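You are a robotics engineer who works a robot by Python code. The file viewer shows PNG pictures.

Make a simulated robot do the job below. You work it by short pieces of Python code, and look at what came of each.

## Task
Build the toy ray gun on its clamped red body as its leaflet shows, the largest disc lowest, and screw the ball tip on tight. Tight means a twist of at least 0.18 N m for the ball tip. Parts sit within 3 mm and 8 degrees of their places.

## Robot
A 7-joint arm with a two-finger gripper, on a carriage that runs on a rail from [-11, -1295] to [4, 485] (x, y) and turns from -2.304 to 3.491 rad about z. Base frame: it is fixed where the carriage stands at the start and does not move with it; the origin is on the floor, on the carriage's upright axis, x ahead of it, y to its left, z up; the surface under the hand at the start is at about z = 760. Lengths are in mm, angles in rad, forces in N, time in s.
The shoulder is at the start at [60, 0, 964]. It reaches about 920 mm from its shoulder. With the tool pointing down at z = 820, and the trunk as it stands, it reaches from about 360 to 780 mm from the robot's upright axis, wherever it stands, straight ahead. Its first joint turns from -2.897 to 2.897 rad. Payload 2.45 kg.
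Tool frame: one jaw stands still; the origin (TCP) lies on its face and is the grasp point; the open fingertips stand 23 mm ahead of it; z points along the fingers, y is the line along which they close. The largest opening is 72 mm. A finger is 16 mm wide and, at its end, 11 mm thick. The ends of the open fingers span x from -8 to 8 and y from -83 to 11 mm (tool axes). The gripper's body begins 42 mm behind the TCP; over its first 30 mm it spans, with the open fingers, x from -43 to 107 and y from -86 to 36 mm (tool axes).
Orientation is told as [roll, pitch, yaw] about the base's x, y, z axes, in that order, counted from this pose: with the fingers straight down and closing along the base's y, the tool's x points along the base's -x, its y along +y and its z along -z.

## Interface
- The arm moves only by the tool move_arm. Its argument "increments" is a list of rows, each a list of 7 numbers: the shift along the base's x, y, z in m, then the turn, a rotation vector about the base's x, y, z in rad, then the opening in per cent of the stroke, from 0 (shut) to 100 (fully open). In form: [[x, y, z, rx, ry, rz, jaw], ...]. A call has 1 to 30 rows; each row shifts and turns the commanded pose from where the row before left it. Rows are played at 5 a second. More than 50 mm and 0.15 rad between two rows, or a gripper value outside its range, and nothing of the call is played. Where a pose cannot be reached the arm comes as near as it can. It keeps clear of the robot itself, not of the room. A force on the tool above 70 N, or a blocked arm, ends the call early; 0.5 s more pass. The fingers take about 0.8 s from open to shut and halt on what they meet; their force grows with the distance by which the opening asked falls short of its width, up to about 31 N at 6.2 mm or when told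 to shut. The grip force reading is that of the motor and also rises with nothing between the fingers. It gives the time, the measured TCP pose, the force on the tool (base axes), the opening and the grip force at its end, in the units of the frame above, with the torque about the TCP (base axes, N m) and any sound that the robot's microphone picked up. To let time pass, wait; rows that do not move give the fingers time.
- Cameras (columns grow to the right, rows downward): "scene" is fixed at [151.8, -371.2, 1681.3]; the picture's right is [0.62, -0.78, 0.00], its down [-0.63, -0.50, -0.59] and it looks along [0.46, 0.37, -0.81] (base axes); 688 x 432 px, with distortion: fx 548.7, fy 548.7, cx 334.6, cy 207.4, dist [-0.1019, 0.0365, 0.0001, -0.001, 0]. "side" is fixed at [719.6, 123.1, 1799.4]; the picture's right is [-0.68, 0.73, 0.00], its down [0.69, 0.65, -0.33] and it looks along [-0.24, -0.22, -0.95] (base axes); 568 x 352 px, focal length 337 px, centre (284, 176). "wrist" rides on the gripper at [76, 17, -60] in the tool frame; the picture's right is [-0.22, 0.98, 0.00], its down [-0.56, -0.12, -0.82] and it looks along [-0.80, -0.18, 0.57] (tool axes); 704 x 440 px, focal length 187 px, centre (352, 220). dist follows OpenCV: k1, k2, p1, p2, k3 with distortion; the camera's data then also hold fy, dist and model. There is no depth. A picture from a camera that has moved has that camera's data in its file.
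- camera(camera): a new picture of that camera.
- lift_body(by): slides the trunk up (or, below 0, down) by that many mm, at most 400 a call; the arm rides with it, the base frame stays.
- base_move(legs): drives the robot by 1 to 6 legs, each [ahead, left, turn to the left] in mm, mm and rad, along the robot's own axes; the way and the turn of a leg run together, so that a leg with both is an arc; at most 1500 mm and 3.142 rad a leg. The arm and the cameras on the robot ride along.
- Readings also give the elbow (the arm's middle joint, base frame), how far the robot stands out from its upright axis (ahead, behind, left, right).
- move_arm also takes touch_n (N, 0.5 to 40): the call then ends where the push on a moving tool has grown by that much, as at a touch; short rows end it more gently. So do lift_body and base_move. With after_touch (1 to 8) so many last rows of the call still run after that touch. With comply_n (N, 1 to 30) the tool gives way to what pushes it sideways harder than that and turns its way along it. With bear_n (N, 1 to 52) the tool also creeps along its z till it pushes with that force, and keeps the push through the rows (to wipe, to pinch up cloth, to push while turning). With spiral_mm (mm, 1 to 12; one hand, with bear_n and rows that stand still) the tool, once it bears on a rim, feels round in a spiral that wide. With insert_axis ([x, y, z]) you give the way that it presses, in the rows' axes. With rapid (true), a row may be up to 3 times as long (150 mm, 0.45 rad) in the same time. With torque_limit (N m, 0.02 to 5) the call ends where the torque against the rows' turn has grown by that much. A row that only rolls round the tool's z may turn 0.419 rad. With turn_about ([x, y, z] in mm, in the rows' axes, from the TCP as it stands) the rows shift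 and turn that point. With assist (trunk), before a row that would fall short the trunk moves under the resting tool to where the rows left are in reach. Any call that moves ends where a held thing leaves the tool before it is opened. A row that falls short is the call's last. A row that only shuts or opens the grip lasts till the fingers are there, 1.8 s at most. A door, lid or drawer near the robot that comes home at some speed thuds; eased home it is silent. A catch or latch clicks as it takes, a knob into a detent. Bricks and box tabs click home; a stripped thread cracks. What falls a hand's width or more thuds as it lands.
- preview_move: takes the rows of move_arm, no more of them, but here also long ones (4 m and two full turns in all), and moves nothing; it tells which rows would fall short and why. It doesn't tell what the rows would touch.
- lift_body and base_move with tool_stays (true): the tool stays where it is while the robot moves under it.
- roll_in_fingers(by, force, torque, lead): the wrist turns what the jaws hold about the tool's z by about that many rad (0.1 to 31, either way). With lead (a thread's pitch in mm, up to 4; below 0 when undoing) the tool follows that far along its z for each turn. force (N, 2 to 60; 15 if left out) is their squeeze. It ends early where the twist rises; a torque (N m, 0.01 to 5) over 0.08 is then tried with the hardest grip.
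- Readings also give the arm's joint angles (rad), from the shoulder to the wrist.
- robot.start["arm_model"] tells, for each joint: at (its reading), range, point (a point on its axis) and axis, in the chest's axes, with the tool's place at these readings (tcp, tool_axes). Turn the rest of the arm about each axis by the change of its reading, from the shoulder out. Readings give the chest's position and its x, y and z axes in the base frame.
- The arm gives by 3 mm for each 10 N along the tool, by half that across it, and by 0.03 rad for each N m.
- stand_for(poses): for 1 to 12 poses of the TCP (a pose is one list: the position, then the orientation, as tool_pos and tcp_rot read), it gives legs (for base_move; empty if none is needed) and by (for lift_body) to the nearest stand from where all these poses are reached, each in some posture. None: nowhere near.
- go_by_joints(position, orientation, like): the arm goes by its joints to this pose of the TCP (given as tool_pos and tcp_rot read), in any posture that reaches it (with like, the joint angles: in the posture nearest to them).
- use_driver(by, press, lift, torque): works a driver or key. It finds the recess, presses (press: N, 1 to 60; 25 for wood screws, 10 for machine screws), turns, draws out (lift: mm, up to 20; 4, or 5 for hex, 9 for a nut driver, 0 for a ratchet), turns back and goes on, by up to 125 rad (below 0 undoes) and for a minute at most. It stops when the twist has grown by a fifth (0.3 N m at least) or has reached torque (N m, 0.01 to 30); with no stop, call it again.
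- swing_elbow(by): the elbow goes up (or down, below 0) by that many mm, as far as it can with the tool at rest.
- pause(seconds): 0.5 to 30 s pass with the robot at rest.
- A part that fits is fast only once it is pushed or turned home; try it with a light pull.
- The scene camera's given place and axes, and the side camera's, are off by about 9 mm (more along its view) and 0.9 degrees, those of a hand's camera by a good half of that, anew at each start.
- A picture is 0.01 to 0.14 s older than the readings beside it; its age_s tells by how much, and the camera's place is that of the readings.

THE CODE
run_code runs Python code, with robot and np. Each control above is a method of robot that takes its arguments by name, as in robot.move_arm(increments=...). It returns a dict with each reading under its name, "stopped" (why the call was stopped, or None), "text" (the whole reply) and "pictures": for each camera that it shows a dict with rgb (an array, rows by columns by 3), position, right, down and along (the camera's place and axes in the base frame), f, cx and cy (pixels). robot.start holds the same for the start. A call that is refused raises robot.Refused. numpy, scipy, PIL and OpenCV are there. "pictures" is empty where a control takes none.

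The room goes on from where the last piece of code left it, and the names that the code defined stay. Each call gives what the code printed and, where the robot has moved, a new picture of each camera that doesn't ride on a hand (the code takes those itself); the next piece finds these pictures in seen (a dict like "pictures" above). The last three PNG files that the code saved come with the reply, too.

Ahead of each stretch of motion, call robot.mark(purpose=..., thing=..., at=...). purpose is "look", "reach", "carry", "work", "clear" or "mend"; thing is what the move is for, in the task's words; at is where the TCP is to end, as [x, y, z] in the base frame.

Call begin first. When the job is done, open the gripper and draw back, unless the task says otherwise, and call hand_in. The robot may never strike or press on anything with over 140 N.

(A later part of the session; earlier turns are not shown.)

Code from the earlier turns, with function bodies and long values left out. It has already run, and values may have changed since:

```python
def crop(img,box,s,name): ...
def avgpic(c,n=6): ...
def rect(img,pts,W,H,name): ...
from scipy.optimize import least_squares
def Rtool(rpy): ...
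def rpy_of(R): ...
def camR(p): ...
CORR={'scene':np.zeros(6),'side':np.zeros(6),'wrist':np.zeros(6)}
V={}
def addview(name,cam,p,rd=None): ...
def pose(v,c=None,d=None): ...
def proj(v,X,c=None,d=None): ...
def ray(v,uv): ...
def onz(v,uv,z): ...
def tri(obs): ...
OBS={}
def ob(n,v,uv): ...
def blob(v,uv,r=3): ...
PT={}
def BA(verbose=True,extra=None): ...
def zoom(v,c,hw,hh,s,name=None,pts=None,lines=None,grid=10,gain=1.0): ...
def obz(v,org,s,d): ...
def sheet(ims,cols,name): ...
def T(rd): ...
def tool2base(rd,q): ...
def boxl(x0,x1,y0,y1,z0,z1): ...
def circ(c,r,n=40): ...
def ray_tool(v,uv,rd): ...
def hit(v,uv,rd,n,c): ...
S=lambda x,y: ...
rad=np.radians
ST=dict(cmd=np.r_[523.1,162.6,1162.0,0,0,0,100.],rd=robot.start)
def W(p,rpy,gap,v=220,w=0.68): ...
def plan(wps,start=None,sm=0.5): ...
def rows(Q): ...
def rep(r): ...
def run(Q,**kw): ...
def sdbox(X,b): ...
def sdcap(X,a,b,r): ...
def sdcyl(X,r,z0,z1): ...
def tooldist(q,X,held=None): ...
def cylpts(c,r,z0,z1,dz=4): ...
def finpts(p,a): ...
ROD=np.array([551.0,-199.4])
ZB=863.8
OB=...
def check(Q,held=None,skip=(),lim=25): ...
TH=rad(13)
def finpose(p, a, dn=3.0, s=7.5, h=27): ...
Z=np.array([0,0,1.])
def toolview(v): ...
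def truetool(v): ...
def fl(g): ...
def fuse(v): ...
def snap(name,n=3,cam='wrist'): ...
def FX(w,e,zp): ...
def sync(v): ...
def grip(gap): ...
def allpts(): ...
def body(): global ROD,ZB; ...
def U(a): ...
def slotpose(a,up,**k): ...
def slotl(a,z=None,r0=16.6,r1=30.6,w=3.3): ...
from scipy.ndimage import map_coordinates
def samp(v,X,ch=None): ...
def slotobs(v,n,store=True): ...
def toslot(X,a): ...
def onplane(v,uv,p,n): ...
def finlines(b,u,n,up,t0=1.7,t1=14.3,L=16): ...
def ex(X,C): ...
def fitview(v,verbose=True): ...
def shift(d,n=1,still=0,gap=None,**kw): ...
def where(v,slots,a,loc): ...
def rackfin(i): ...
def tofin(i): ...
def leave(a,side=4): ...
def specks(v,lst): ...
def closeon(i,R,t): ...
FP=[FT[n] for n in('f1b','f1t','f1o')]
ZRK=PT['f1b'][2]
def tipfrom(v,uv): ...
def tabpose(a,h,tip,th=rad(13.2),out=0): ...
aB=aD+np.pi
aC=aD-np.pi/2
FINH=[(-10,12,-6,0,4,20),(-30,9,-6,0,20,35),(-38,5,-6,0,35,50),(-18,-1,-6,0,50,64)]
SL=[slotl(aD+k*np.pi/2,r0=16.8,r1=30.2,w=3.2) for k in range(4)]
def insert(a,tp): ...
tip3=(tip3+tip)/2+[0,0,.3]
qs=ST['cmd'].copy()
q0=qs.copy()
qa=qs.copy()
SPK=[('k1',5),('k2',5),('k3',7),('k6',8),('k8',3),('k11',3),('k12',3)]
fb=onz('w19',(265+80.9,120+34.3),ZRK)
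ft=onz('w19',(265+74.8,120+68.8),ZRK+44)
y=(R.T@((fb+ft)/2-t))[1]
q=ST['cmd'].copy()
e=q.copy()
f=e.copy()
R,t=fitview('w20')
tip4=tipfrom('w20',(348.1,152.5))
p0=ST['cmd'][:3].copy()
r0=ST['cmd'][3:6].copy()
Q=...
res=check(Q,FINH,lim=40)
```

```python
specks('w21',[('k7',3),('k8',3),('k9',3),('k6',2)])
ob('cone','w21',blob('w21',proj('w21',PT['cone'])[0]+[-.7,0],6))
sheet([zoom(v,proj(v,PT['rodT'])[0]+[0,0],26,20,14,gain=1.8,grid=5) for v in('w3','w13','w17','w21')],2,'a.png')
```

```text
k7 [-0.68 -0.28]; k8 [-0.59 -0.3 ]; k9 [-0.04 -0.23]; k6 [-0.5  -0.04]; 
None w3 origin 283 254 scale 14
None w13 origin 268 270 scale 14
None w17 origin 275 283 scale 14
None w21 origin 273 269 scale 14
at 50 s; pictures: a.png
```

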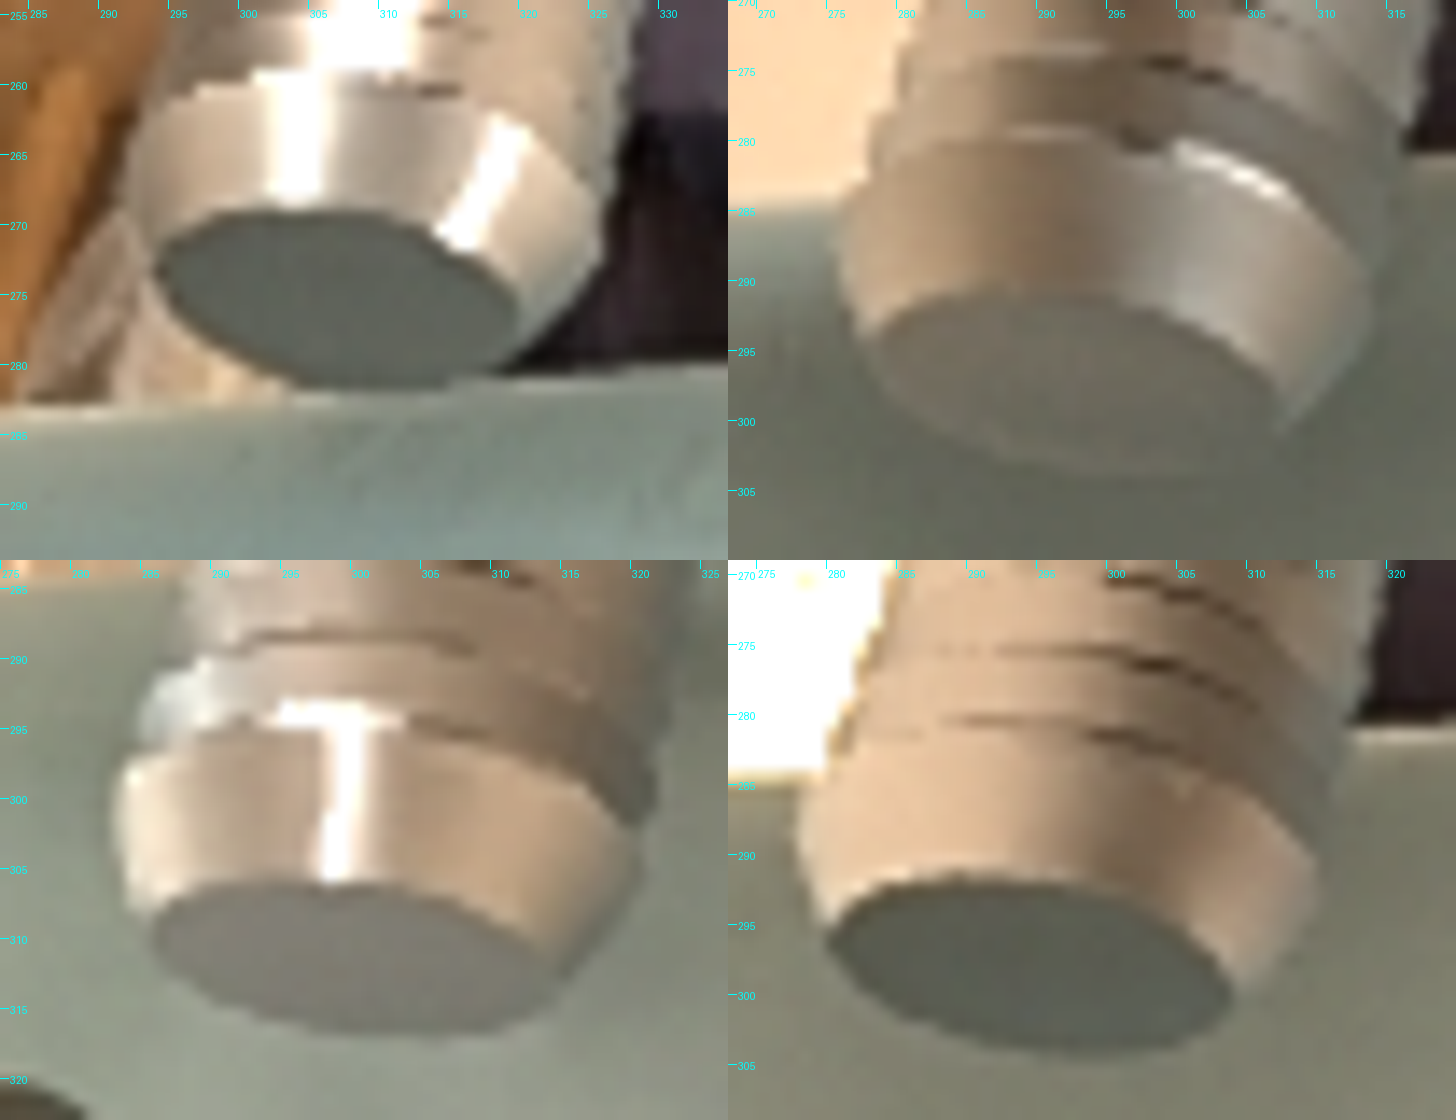

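```python
OBS['rodT']={}
for v,uv in dict(w3=(307.1,275.4),w13=(292.8,297.4),w17=(299.9,311.6),w21=(294.6,297.9)).items(): ob('rodT',v,np.array(uv)+[.25,.45])
for n in OBS:
    for v in('w5','w6','w7','w8','w9','w10','w16'): OBS[n].pop(v,None)
old=CORR['wrist'].copy()
import time; t_=time.time(); BA(extra=ex); print(time.time()-t_); body()
aD=np.arctan2(*(PT['sD']-PT['sB'])[[1,0]]); aA=aD+np.pi/2; aB=aD+np.pi; aC=aD-np.pi/2
SL=[slotl(aD+k*np.pi/2,r0=16.8,r1=30.2,w=3.2) for k in range(4)]
ZRK=np.mean([PT['f%db'%i][2] for i in(1,2,3,4)]); print('ZRK',ZRK)
for vg,uv,vs,a in[('w2',(348.45,153.45),'w4',aD),('w12',(348.3,151.5),'w14',aA),('w15',(348.4,153.2),'w18',aC),('w20',(348.1,152.5),'w21',aB)]:
    tp=tipfrom(vg,uv); R,t=truetool(vs); print(vs,tp,toslot(R@tp+t,a),np.degrees(rpy_of(R)))
tip4=tp
zoom('w21',(348,125),40,40,12,'b.png',lines=SL+[circ([*ROD,ZB],35.3,60)],gain=1.3);
```

```text
sc rms 0.14 []
si rms 0.19 []
w0 rms 0.19 []
w1 rms 0.12 []
w11 rms 0.08 []
w12 rms 0.06 []
w13 rms 0.08 []
w14 rms 0.07 []
w15 rms 0.11 []
w17 rms 0.06 []
w18 rms 0.07 []
w19 rms 0.05 []
w2 rms 0.10 []
w20 rms 0.04 []
w21 rms 0.05 []
w3 rms 0.11 []
w4 rms 0.06 []
ztab 759.4997588939557 0.29278276494868277
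scene [  1.25 -10.93  -1.75] [-0.26 -0.33 -1.01] sd [1.82 2.1  1.19] [0.11 0.1  0.08]
side [-1.87  2.11  7.  ] [-0.15 -0.13  0.25] sd [3.09 3.36 1.27] [0.19 0.17 0.08]
wrist [-0.51 -0.1  -4.1 ] [-0.32  0.16 -0.27] sd [0.12 0.13 0.2 ] [0.05 0.05 0.05]
dS [584.02 291.92 778.21] [0.68 0.68 1.42]
dL [481.51 166.94 778.3 ] [0.65 0.8  1.5 ]
gr [520.24  57.53 807.98] [0.41 0.42 1.  ]
dM [506.6   -4.58 777.92] [0.22 0.3  0.51]
cone [638.08 -82.15 781.66] [0.28 0.26 0.41]
ball [ 720.67 -231.43  782.56] [0.5  0.48 0.61]
rodT [ 553.36 -199.4   999.36] [0.2  0.19 0.25]
rodB [ 553.52 -199.94  865.07] [0.43 0.51 0.86]
sA [ 570.25 -182.98  864.67] [0.2  0.19 0.26]
sB [ 536.92 -182.69  864.66] [0.18 0.18 0.26]
sC [ 536.63 -216.02  864.66] [0.2  0.2  0.27]
sD [ 569.96 -216.31  864.67] [0.22 0.22 0.27]
f1b [583.23  14.23 781.65] [0.42 0.3  1.03]
f1t [582.84  14.52 825.71] [0.39 0.29 0.71]
f1o [591.7   12.94 826.49] [0.47 0.31 0.77]
f1p [621.72   8.53 791.34] [0.61 0.52 1.1 ]
f2b [589.89  58.89 782.07] [0.35 0.22 0.72]
f2t [589.66  58.75 825.77] [0.31 0.21 0.44]
f2o [598.71  57.39 825.85] [0.35 0.21 0.46]
f2p [629.12  53.07 790.99] [0.55 0.26 0.78]
f3b [596.26 103.21 782.77] [0.31 0.24 0.46]
f3t [596.44 102.99 826.23] [0.29 0.22 0.31]
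f3o [605.15 101.8  826.28] [0.3  0.22 0.32]
f3p [635.71  97.51 791.44] [0.48 0.29 0.59]
f4b [603.07 147.59 782.75] [0.37 0.32 0.55]
f4t [603.56 147.68 825.56] [0.35 0.28 0.37]
f4o [612.36 146.24 825.81] [0.37 0.29 0.39]
f4p [642.93 142.04 790.69] [0.46 0.32 0.54]
rk1 [593.44 171.11 782.7 ] [0.39 0.49 0.57]
rk2 [652.92 162.7  782.25] [0.46 0.37 0.48]
rk3 [626.01 -14.66 781.88] [0.57 0.41 0.99]
rk4 [566.84  -5.84 781.84] [0.29 0.34 0.85]
2.4167261123657227
body [ 553.44 -199.5   864.66] [  44.51  134.5  -135.49  -45.5 ] [23.57 23.57 23.57 23.57] [ 553.36 -199.4   999.36]
ZRK 782.3125306232122
w4 [-10.72  -2.39  62.5 ] [[ 22.92  -0.3  -15.09]] [  0.18  13.2  -45.44]
w14 [-10.34  -2.47  64.21] [[ 22.83   0.39 -14.29]] [ 0.03 13.19 44.81]
w18 [-11.4   -2.57  63.8 ] [[ 23.83   0.09 -14.85]] [  -0.09   13.43 -135.55]
w21 [-10.1   -2.53  62.75] [[23.28  1.03 10.09]] [  0.15  13.3  134.15]
b.png w21 origin 308 85 scale 12
at 50 s; pictures: b.png
```

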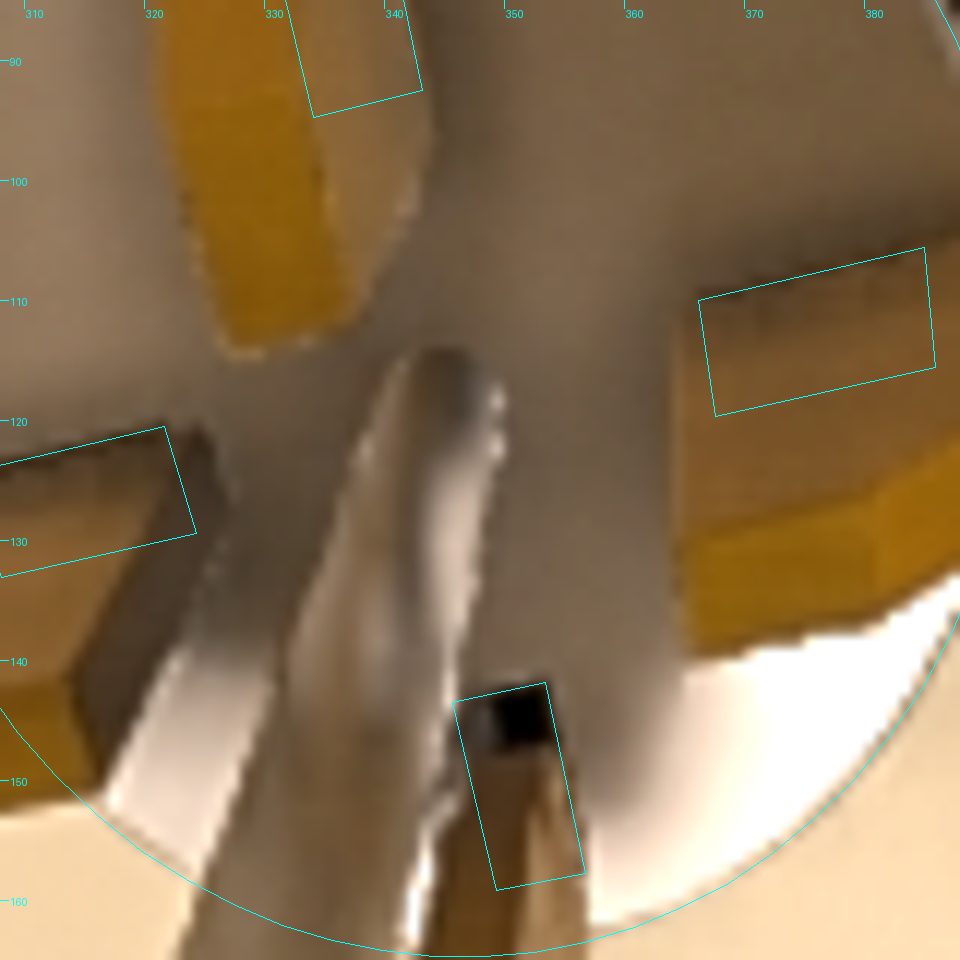

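```python
ZR=PT['rodT'][2]; OB['rod']=np.vstack([cylpts(ROD,4.0,ZB,ZR-2,2),circ([*ROD,ZR],3)])
def tabpose(a,h,tip,th=rad(13.3),out=0):
    e=np.array([0,th,a]); return np.r_[ROD,ZB+h]+(23.35+out)*U(a)+0.1*U(a+np.pi/2)-Rtool(e)@tip,e
sync('w21')
Q=plan([W(*tabpose(aB,3,tip4),0,v=20),W(*tabpose(aB,-16.8,tip4),0,v=20)],sm=.2); check(Q,skip=('body',),lim=15)
r=run(Q,touch_n=6); snap('w22'); specks('w22',[('k7',3),('k8',3),('k9',3)]); ob('cone','w22',blob('w22',proj('w22',PT['cone'])[0],6))
R,t=fitview('w22'); print(toslot(R@tip4+t,aB)); qcmd=ST['cmd'].copy(); sync('w22')
zoom('w22',(348,150),60,60,10,'a.png',lines=SL,gain=1.3);
```

```text
rows 8 max step 0.0039 0.004 clear {'rod': (5.2, 'stalk', 7), 'pA': (12.0, 'mov', 2), 'pC': (11.2, 'fix', 2)}
t 51.9 pos [532.5, -181.3, 913.8] rot [0.005, 0.233, 2.351] F [0.0, 0.0, 4.7] M [0.0, 0.0, -0.01] gap 6.0 30.2 stop: None
   joint angles: [0.616, 0.513, 0.386, 1.925, -0.73, 0.695, -2.386] | joints allow a turn about the tool's z of: [6.283, -0.873]
   cmd [ 531.97 -181.41  911.26    0.      0.23    2.35    0.  ] meas-cmd [0.53 0.11 2.54] [0.29 0.05 0.2 ]
k7 [0.06 0.35]; k8 [-0.    0.36]; k9 [0.36 0.32]; 
w22 fit [ 532.55 -180.71  913.24] [  0.26  13.35 134.67] res px 0.11 d [ 0.03  0.08 -0.74]
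[[ 23.39  -0.53 -14.82]]
a.png w22 origin 288 90 scale 10
at 52 s; pictures: scene, side, a.png
```

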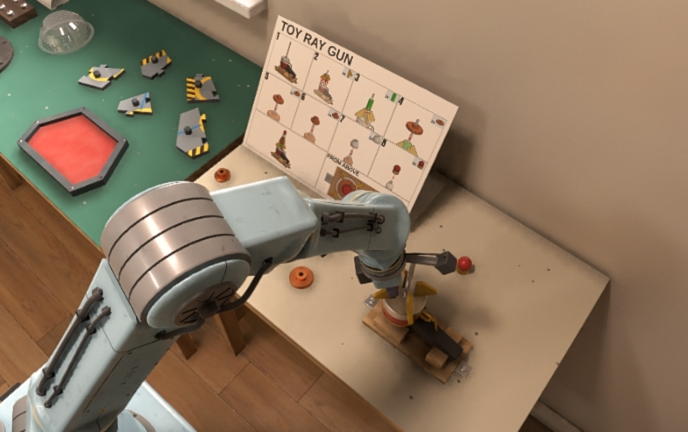

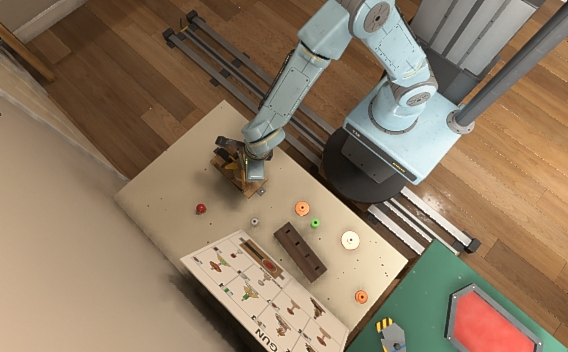

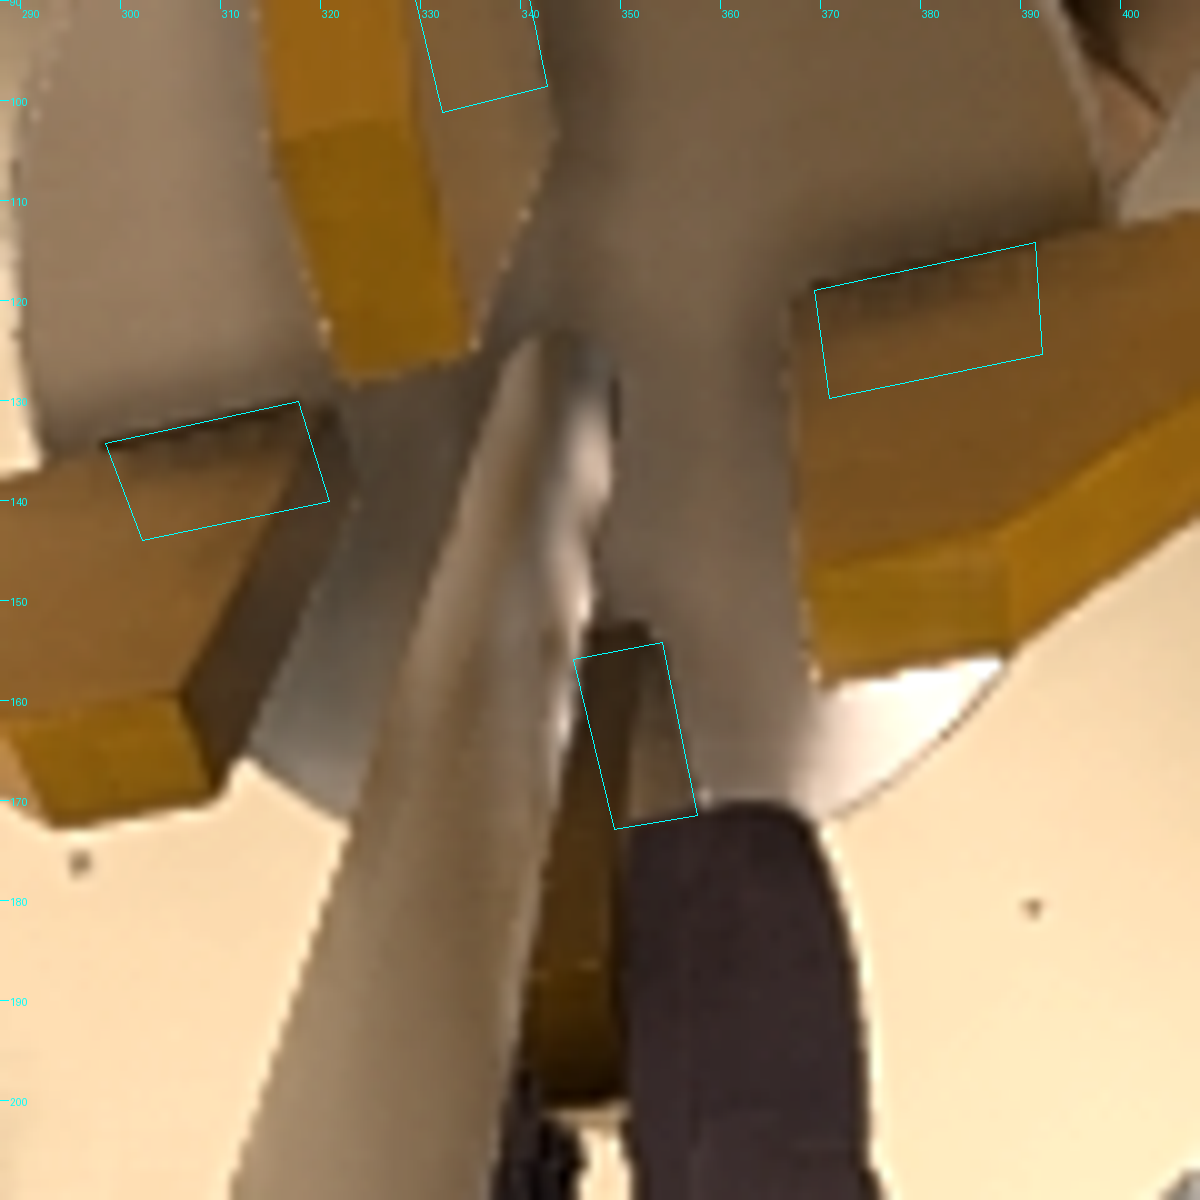

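```python
def edges(v,c,r,rng=2.5,n=72,arc=None,thr=12):
    a=np.linspace(0,2*np.pi,n,endpoint=False) if arc is None else np.linspace(*np.radians(arc),n)
    D=np.c_[np.cos(a),np.sin(a),0*a]; Tn=np.c_[-np.sin(a),np.cos(a),0*a]
    uv=proj(v,c+r*D); tg=proj(v,c+r*D+.1*Tn)-uv; nn=np.c_[tg[:,1],-tg[:,0]]; nn/=np.linalg.norm(nn,axis=1)[:,None]
    im=V[v]['p']['rgb'].astype(float); H,Wd=im.shape[:2]; s=np.arange(-rng,rng+.01,.1); out=[]
    for p,m in zip(uv,nn):
        if not(4<p[0]<Wd-4 and 4<p[1]<H-4): continue
        f=lambda o:np.array([map_coordinates(im[...,k],[p[1]+(s+o)*m[1]-.5,p[0]+(s+o)*m[0]-.5],order=1) for k in range(3)])
        g=np.linalg.norm(f(.6)-f(-.6),axis=0); i=g.argmax()
        if g[i]>thr and 2<i<len(s)-3:
            w=np.clip(g-.6*g[i],0,None)*(abs(s-s[i])<1.2); out.append(p+m*(w@s)/w.sum())
    return np.array(out).reshape(-1,2)
def rays(v,UV):
    o=ray(v,UV[0])[0]; return o,np.array([ray(v,q)[1] for q in UV])
def fitcirc(views,c,r,fixz=False,fixr=False,rngs=(3,1.5),arcs={},thr=12):
    x=np.r_[c,r].astype(float); x0=x.copy()
    for rng in rngs:
        E={v:edges(v,x[:3],x[3],rng,arc=arcs.get(v),thr=thr) for v in views}; RY=[rays(v,e) for v,e in E.items() if len(e)]
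        def f(x):
            res=[]
            for o,d in RY:
                k=(x[2]-o[2])/d[:,2]; p=o+d*k[:,None]; res.append((np.hypot(p[:,0]-x[0],p[:,1]-x[1])-x[3])*120/np.abs(k))
            return np.r_[np.concatenate(res),(x[2]-x0[2])*(100 if fixz else .01),(x[3]-x0[3])*(100 if fixr else .01)]
        s=least_squares(f,x,loss='cauchy',f_scale=.15); x=s.x
    print('circle',x,'n',len(s.fun),'inl',(abs(s.fun)<.2).mean().round(2)); return x
G=fitcirc(['w1','w11','w13','w15','w19'],PT['gr'],12.3,rngs=(4,2,1.5))
Mh=fitcirc(['w1','w2','w11','w13','w15','w19','w17'],PT['dM'],4.6)
Mb=fitcirc(['w1','w2','w11','w15','w17'],Mh[:3],11,thr=6)
Mo=fitcirc(['w1','w2','w11','w13','w15','w17'],np.r_[Mh[:2],762],24)
Ch=fitcirc(['w2','w3','w11','w15','w21','w22'],PT['cone'],4.6)
Ct=fitcirc(['w2','w3','w11','w15','w21','w22'],Ch[:3],9,thr=5)
ZT0=PT['ztab']
def prof(c,L): return [circ([c[0],c[1],ZT0+h],r) for r,h in L]
sheet([zoom('w15',(170,55),90,55,4.3,lines=prof(G,[(G[3],G[2]-ZT0),(G[3],0)])+prof(Mh,[(Mh[3],Mh[2]-ZT0),(Mb[3],Mb[2]-ZT0),(Mb[3],8),(Mo[3],Mo[2]-ZT0)]),gain=1.3),
 zoom('w13',(535,175),72,44,5.4,gain=1.2),zoom('w19',PT['cone']-[0,0,11],27,17,14,lines=prof(Ch,[(Ct[3],22),(14,7),(14,0)]),gain=1.3),zoom('w19',PT['cone']-[0,0,11],27,17,14,gain=1.3),
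 zoom('w1',PT['ball']-[0,0,5],27,17,14,gain=1.3,lines=prof(PT['ball'],[(13,23),(13,12),(13,0)])),zoom('w3',PT['ball']-[0,0,5],27,17,14,gain=1.3)],2,'a.png')
```

```text
circle [520.19  56.82 807.6   12.05] n 262 inl 0.95
circle [506.58  -4.89 777.68   4.45] n 471 inl 0.99
circle [506.64  -4.84 777.86  10.52] n 273 inl 0.96
circle [506.25  -4.81 764.05  24.49] n 238 inl 0.55
circle [638.15 -82.17 781.68   4.16] n 434 inl 0.95
circle [638.19 -82.19 781.66   9.49] n 396 inl 0.84
None w15 origin 80 0 scale 4.3
None w13 origin 463 131 scale 5.4
None w19 origin 153 223 scale 14
None w19 origin 153 223 scale 14
None w1 origin 212 252 scale 14
None w3 origin 407 170 scale 14
at 52 s; pictures: a.png
```

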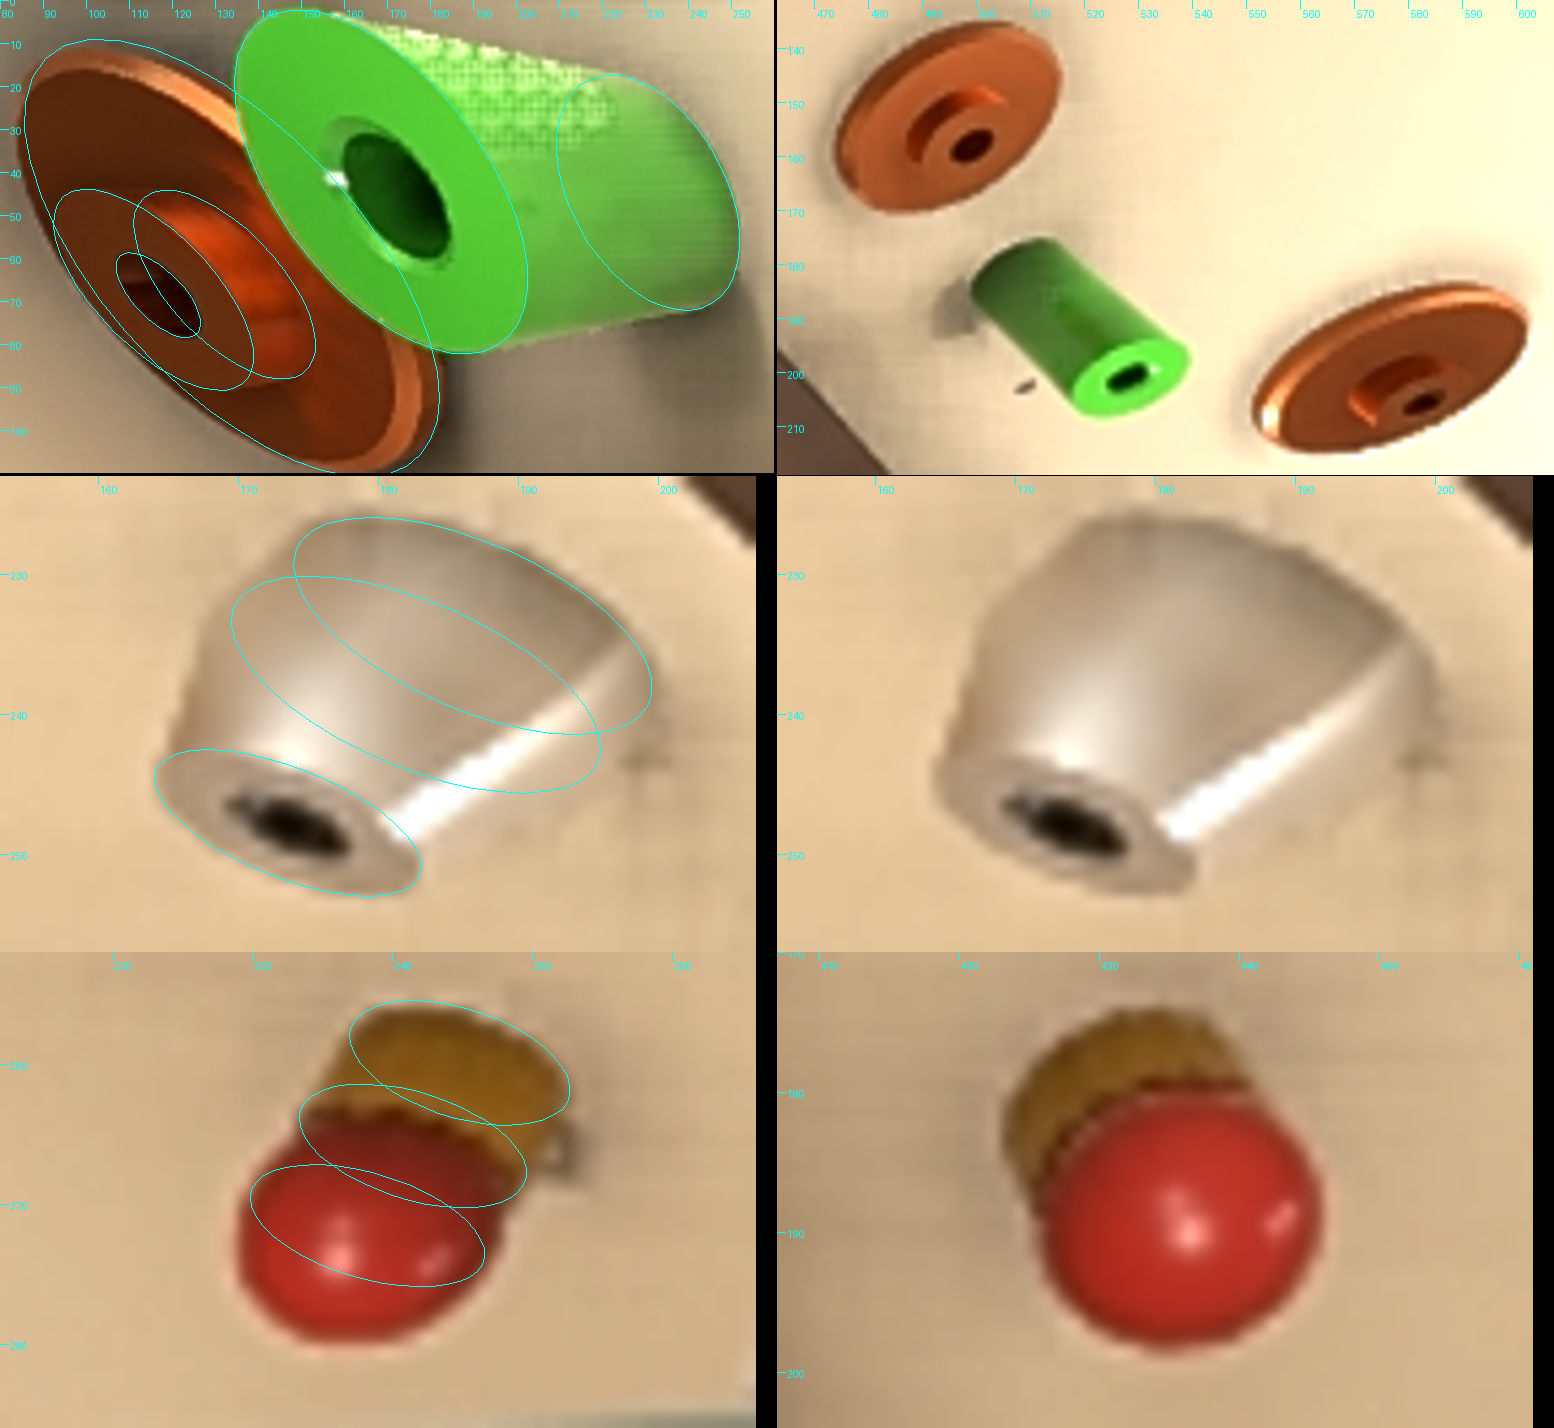

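```python
OB['pB']=finpts(np.r_[ROD,ZB]+14.5*U(aB),aB)
for k,a in(('pA',aA),('pC',aC),('pD',aD)): OB[k]=finpts(np.r_[ROD,ZB]+14.3*U(a),a)
OB['gr']=cylpts(G,12,760,G[2])
eT=np.array([0,rad(32),rad(-0.5)])
def ringpose(top,r,e,g,below,off=0):
    # tool point (0,-r,g) lies on the part's axis, 'below' under its top
    return np.array(top[:3])-below*Z-Rtool(e)@np.array([0,0.5-r-off,g]),e
qs=ST['cmd'].copy(); q0=qs.copy(); q0[6]=22/.72
gp=lambda up,off: ringpose(G[:3]+up*Z,12,eT,13,4,off)
Q=plan(leave(aB)+[W(gp(75,8)[0],[0,rad(29),rad(14)],42),W(*gp(22,6),42,v=160),W(*gp(0,2.2),42,v=60)],start=q0); res=check(Q,lim=40); res2=check(Q[2:],lim=40)
qq=np.r_[ringpose(np.r_[ROD,928],12,eT,13,4)[0],eT,24/.72]; print({k:tooldist(qq,OB[k]) for k in('rod','pA','pB','pC','pD')})
assert res['rod'][0]>5
robot.mark(purpose='clear',thing='fourth fin',at=[float(x) for x in ST['cmd'][:3]])
qa=qs.copy(); qa[2]-=2.2
run(np.array([qa,qs,q0]))
robot.mark(purpose='reach',thing='green sleeve',at=[float(x) for x in Q[-1,:3]])
run(Q); snap('w23')
def kpts(): return [PT[n] for n in PT if n[0]=='k' or n in('cone','ball','dS','dM','dL','rodT')]
zoom('w23',(352,220),352,220,2.2,'a.png',pts=kpts(),grid=50)
zoom('w23',(335,180),60,50,10,'b.png',lines=[circ(G[:3],12)])
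print({n:np.round(proj('w23',PT[n])[0]) for n in PT if n[0]=='k'})
```

```text
rows 25 max step 0.0244 0.136 clear {'rod': (5.3, 'stalk', 0), 'body': (25.4, 'fix', 0), 'pD': (29.3, 'fix', 0), 'pA': (12.1, 'mov', 0), 'pC': (12.1, 'fix', 0), 'pB': (-1.1, 'fix', 0), 'gr': (1.7, 'fix', 24), 'dM': (14.1, 'mov', 24)}
rows 23 max step 0.0244 0.136 clear {'rod': (13.3, 'stalk', 0), 'body': (33.8, 'mov', 0), 'pD': (32.3, 'fix', 0), 'pA': (15.0, 'mov', 0), 'pC': (15.0, 'fix', 0), 'pB': (1.2, 'fix', 0), 'gr': (1.7, 'fix', 22), 'dM': (14.1, 'mov', 22)}
{'rod': (np.float64(7.500152307743308), 'fix'), 'pA': (np.float64(6.3737558630774895), 'fix'), 'pB': (np.float64(6.467184694440132), 'fix'), 'pC': (np.float64(6.3982011263278755), 'mov'), 'pD': (np.float64(6.378745254287421), 'mov')}
t 52.6 pos [532.7, -180.2, 912.6] rot [0.005, 0.233, 2.351] F [-1.3, -0.3, 0.8] M [-0.01, 0.02, 0.01] gap 21.9 0.0 stop: None
   joint angles: [0.616, 0.513, 0.386, 1.923, -0.73, 0.695, -2.384] | joints allow a turn about the tool's z of: [6.283, -0.873]
   cmd [ 532.55 -180.71  913.24    0.      0.23    2.35   30.56] meas-cmd [ 0.15  0.51 -0.64] [ 0.03 -0.    0.03]
t 58.0 pos [525.9, 71.1, 814.1] rot [-0.003, 0.557, -0.003] F [-0.4, -0.6, -0.6] M [0.01, 0.01, 0.01] gap 41.2 0.0 stop: None
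   joint angles: [-0.082, 0.869, 0.07, 1.599, -0.394, 1.456, -0.29] | joints allow a turn about the tool's z of: [5.061, -3.142]
   cmd [527.2   70.46 814.62   0.     0.56  -0.01  58.33] meas-cmd [-1.3   0.64 -0.52] [-0.17 -0.09  0.33]
a.png w23 origin 0 0 scale 2.2
b.png w23 origin 275 130 scale 10
{'k1': array([550., 295.]), 'k2': array([543., 238.]), 'k3': array([552., 211.]), 'k4': array([591., 165.]), 'k5': array([586., 129.]), 'k6': array([393., 199.]), 'k7': array([365., 312.]), 'k8': array([226., 250.]), 'k9': array([101., 147.]), 'k10': array([249., 369.]), 'k11': array([216., 351.]), 'k12': array([ 92., 299.])}
at 58 s; pictures: scene, side, a.png, b.png
```

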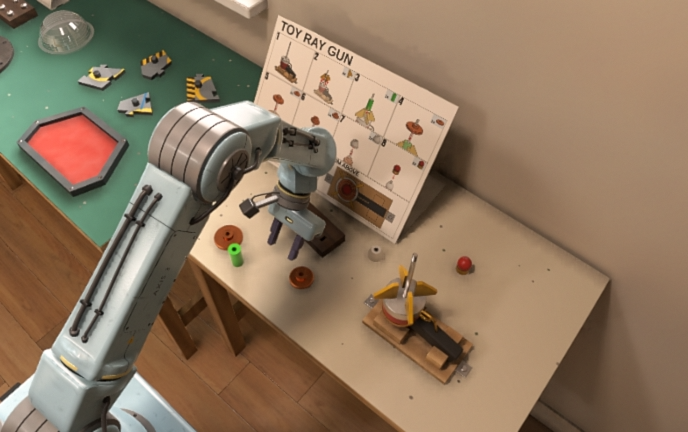

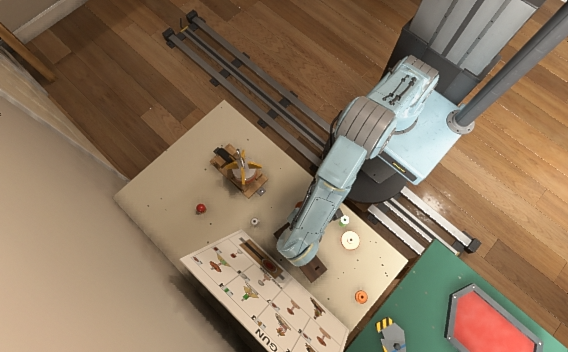

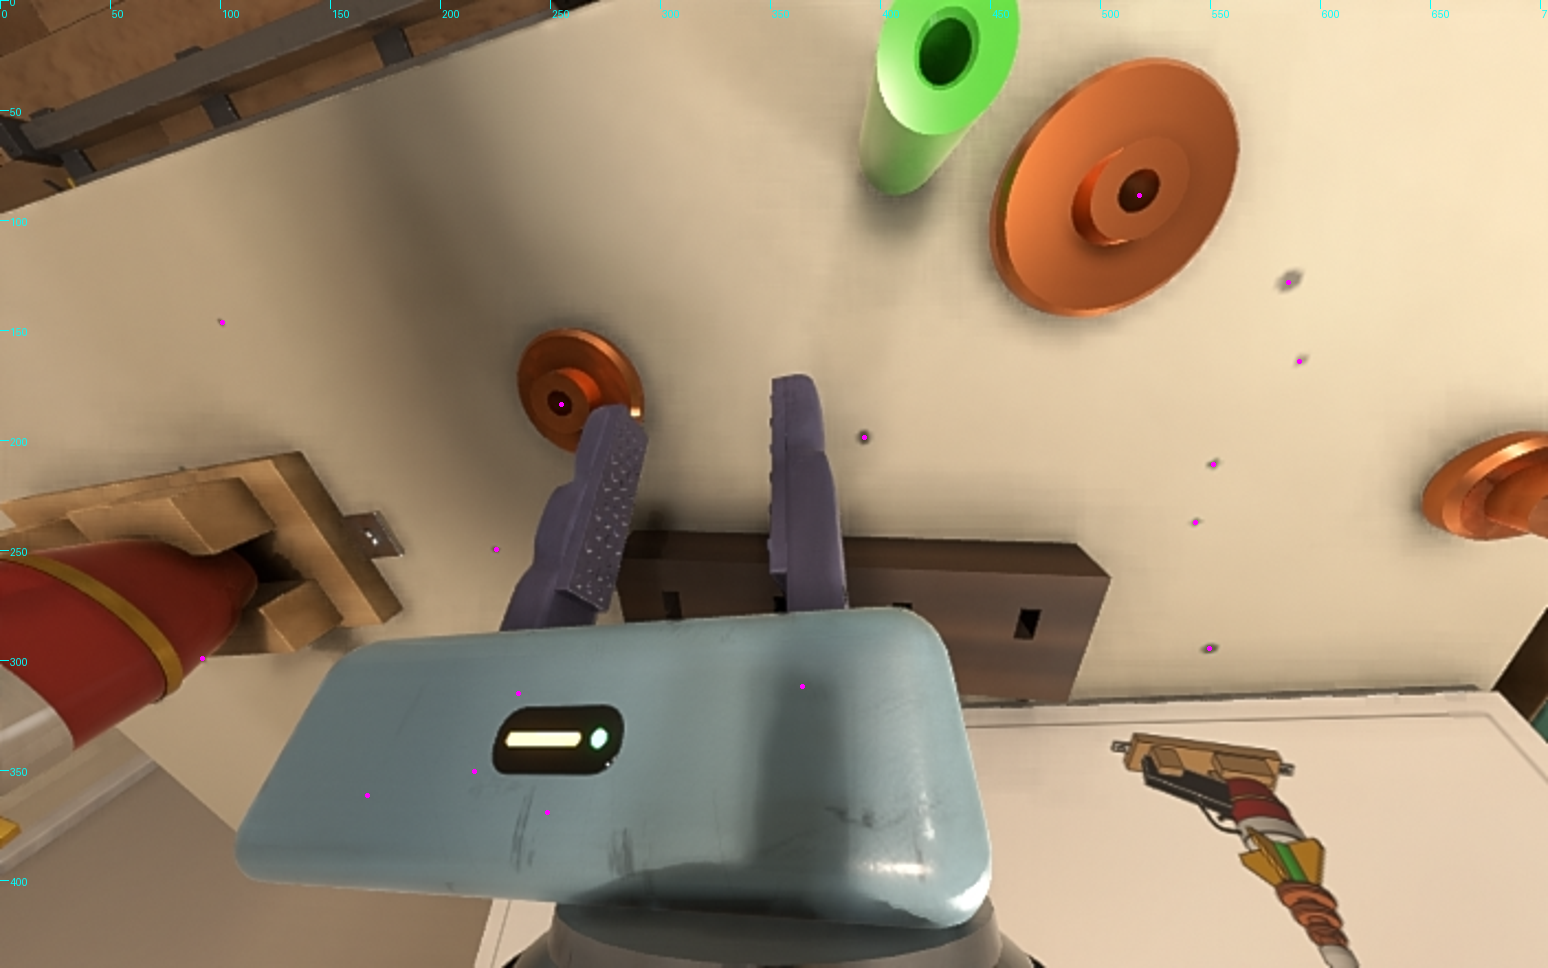

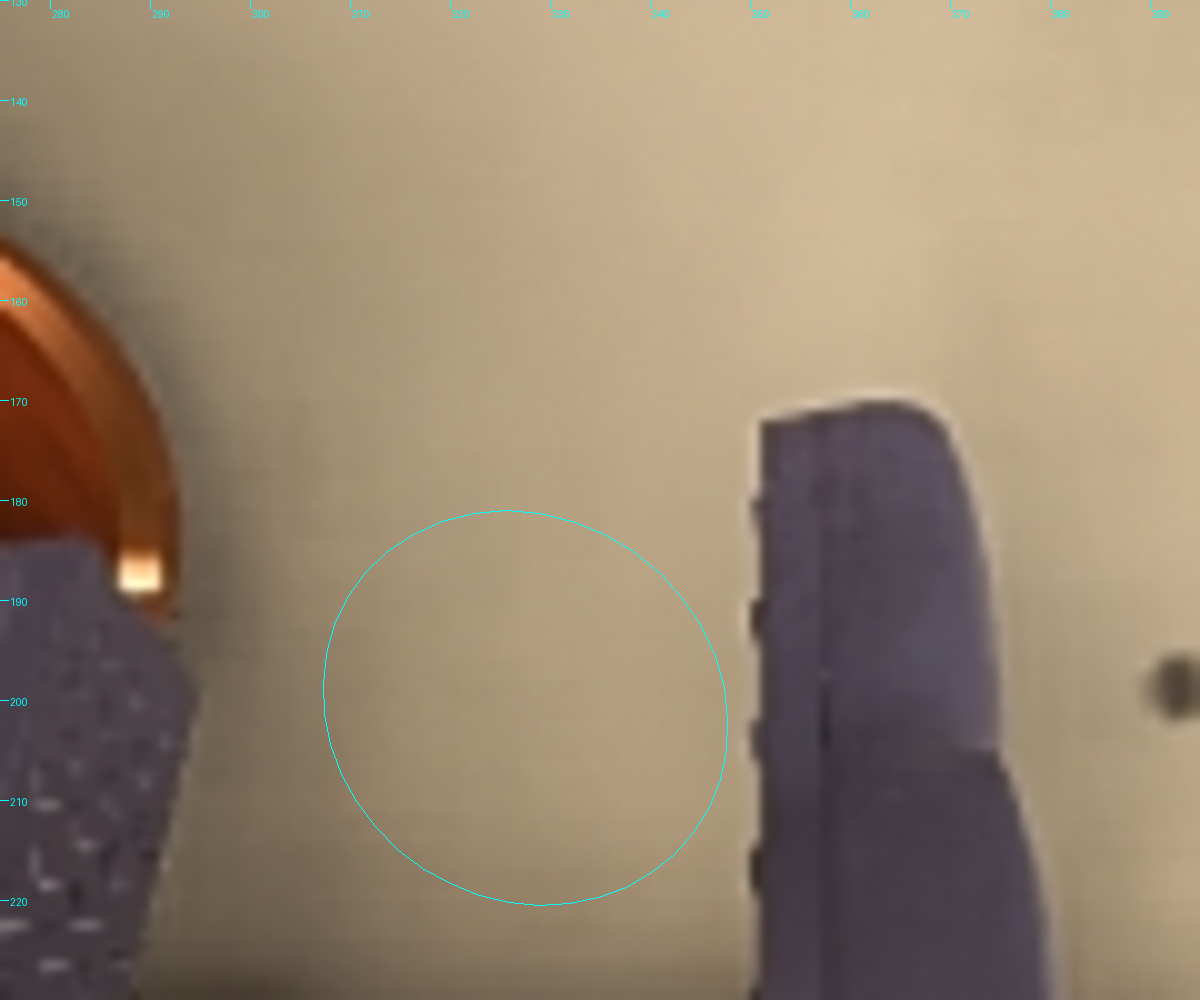

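```python
print(ST['rd']['text'])
specks('w23',[('k1',4),('k2',3),('k3',4),('k6',4),('k8',3),('k9',3)]); R,t=fitview('w23')
specks('w23',[('k4',4),('k5',7)])
snap('sc23',cam='scene'); snap('si23',cam='side')
g0=onz('w23',(945/2.2,48/2.2),G[2]); print(g0)
G2=fitcirc(['w23'],g0,12.05,fixz=True,rngs=(5,3,1.5)); print('moved',G2-G)
Lh=fitcirc(['w23','w13'],np.r_[PT['dL'][:2],777.7],4.45,rngs=(4,2,1.5))
Lb=fitcirc(['w23'],Lh[:3],10.5,fixz=True,thr=5)
Lt=fitcirc(['w23','w13'],np.r_[Lh[:2],767.6],28,thr=6)
Lr=fitcirc(['w23'],np.r_[Lh[:2],767.6],10.5,fixr=True,arcs={'w23':(-120,-10)},thr=5)
fitcirc(['w23'],Mh[:3],4.45,fixz=True)
a=np.abs(V['sc23']['p']['rgb'].astype(int)-V['sc']['p']['rgb']).clip(0,255).astype(np.uint8)
zoom('sc23',(350,260),170,130,4.4,'a.png',pts=kpts()+[G2[:3]])
zoom('w23',(480,75),100,75,7.5,'b.png',lines=[circ(G2[:3],12),circ([*G2[:2],ZT0],12),circ(Lh[:3],10.5),circ([*Lh[:2],767.6],10.5),circ([*Lh[:2],767.6],28)]);
```

```text
clock: 58.0
tool_pos: [525.9, 71.1, 814.1]
tcp_rot: [-0.003, 0.557, -0.003]
force: [-0.4, -0.6, -0.6]
torque: [0.01, 0.01, 0.01]
finger_gap: 41.2
grip_force: 0.0
joint angles: [-0.082, 0.869, 0.07, 1.599, -0.394, 1.456, -0.29]
elbow: [397.3, 29.0, 1197.0]
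joints allow a turn about the tool's z of: [5.061, -3.142]
trunk travel left (down, up): [-448.0, 142.0]
robot x, y, heading: [0.4, 0.5, -0.005]
stands out: [683.0, 228.0, 696.0, 1506.0]
chest position: [0.1, -0.0, 964.5]
chest axes: [[1.0, 0.0, -0.0001], [0.0, 1.0, 0.0], [0.0001, 0.0, 1.0]]
k1 [ 0.53 -0.03]; k2 [ 0.49 -0.19]; k3 [ 0.26 -0.33]; k6 [-0.02 -0.09]; k8 [-0.31  0.07]; k9 [-0.76 -0.  ]; 
w23 fit [525.76  71.52 814.04] [-0.09 31.99 -0.2 ] res px 0.15 d [ 0.27  0.   -0.32]
k4 [ 0.51 -0.34]; k5 [ 0.23 -0.4 ]; 
[454.48 114.94 807.6 ]
circle [454.83 115.19 807.6   11.97] n 48 inl 0.96
moved [-65.36  58.36  -0.    -0.08]
circle [480.9  167.33 777.38   4.45] n 146 inl 0.95
circle [480.91 167.31 777.38  10.6 ] n 70 inl 0.93
circle [480.91 167.33 768.45  27.08] n 133 inl 0.83
circle [480.89 167.23 768.65  10.5 ] n 72 inl 1.0
circle [506.47  -4.8  777.68   4.4 ] n 74 inl 1.0
a.png sc23 origin 180 130 scale 4.4
b.png w23 origin 380 0 scale 7.5
at 58 s; pictures: a.png, b.png
```

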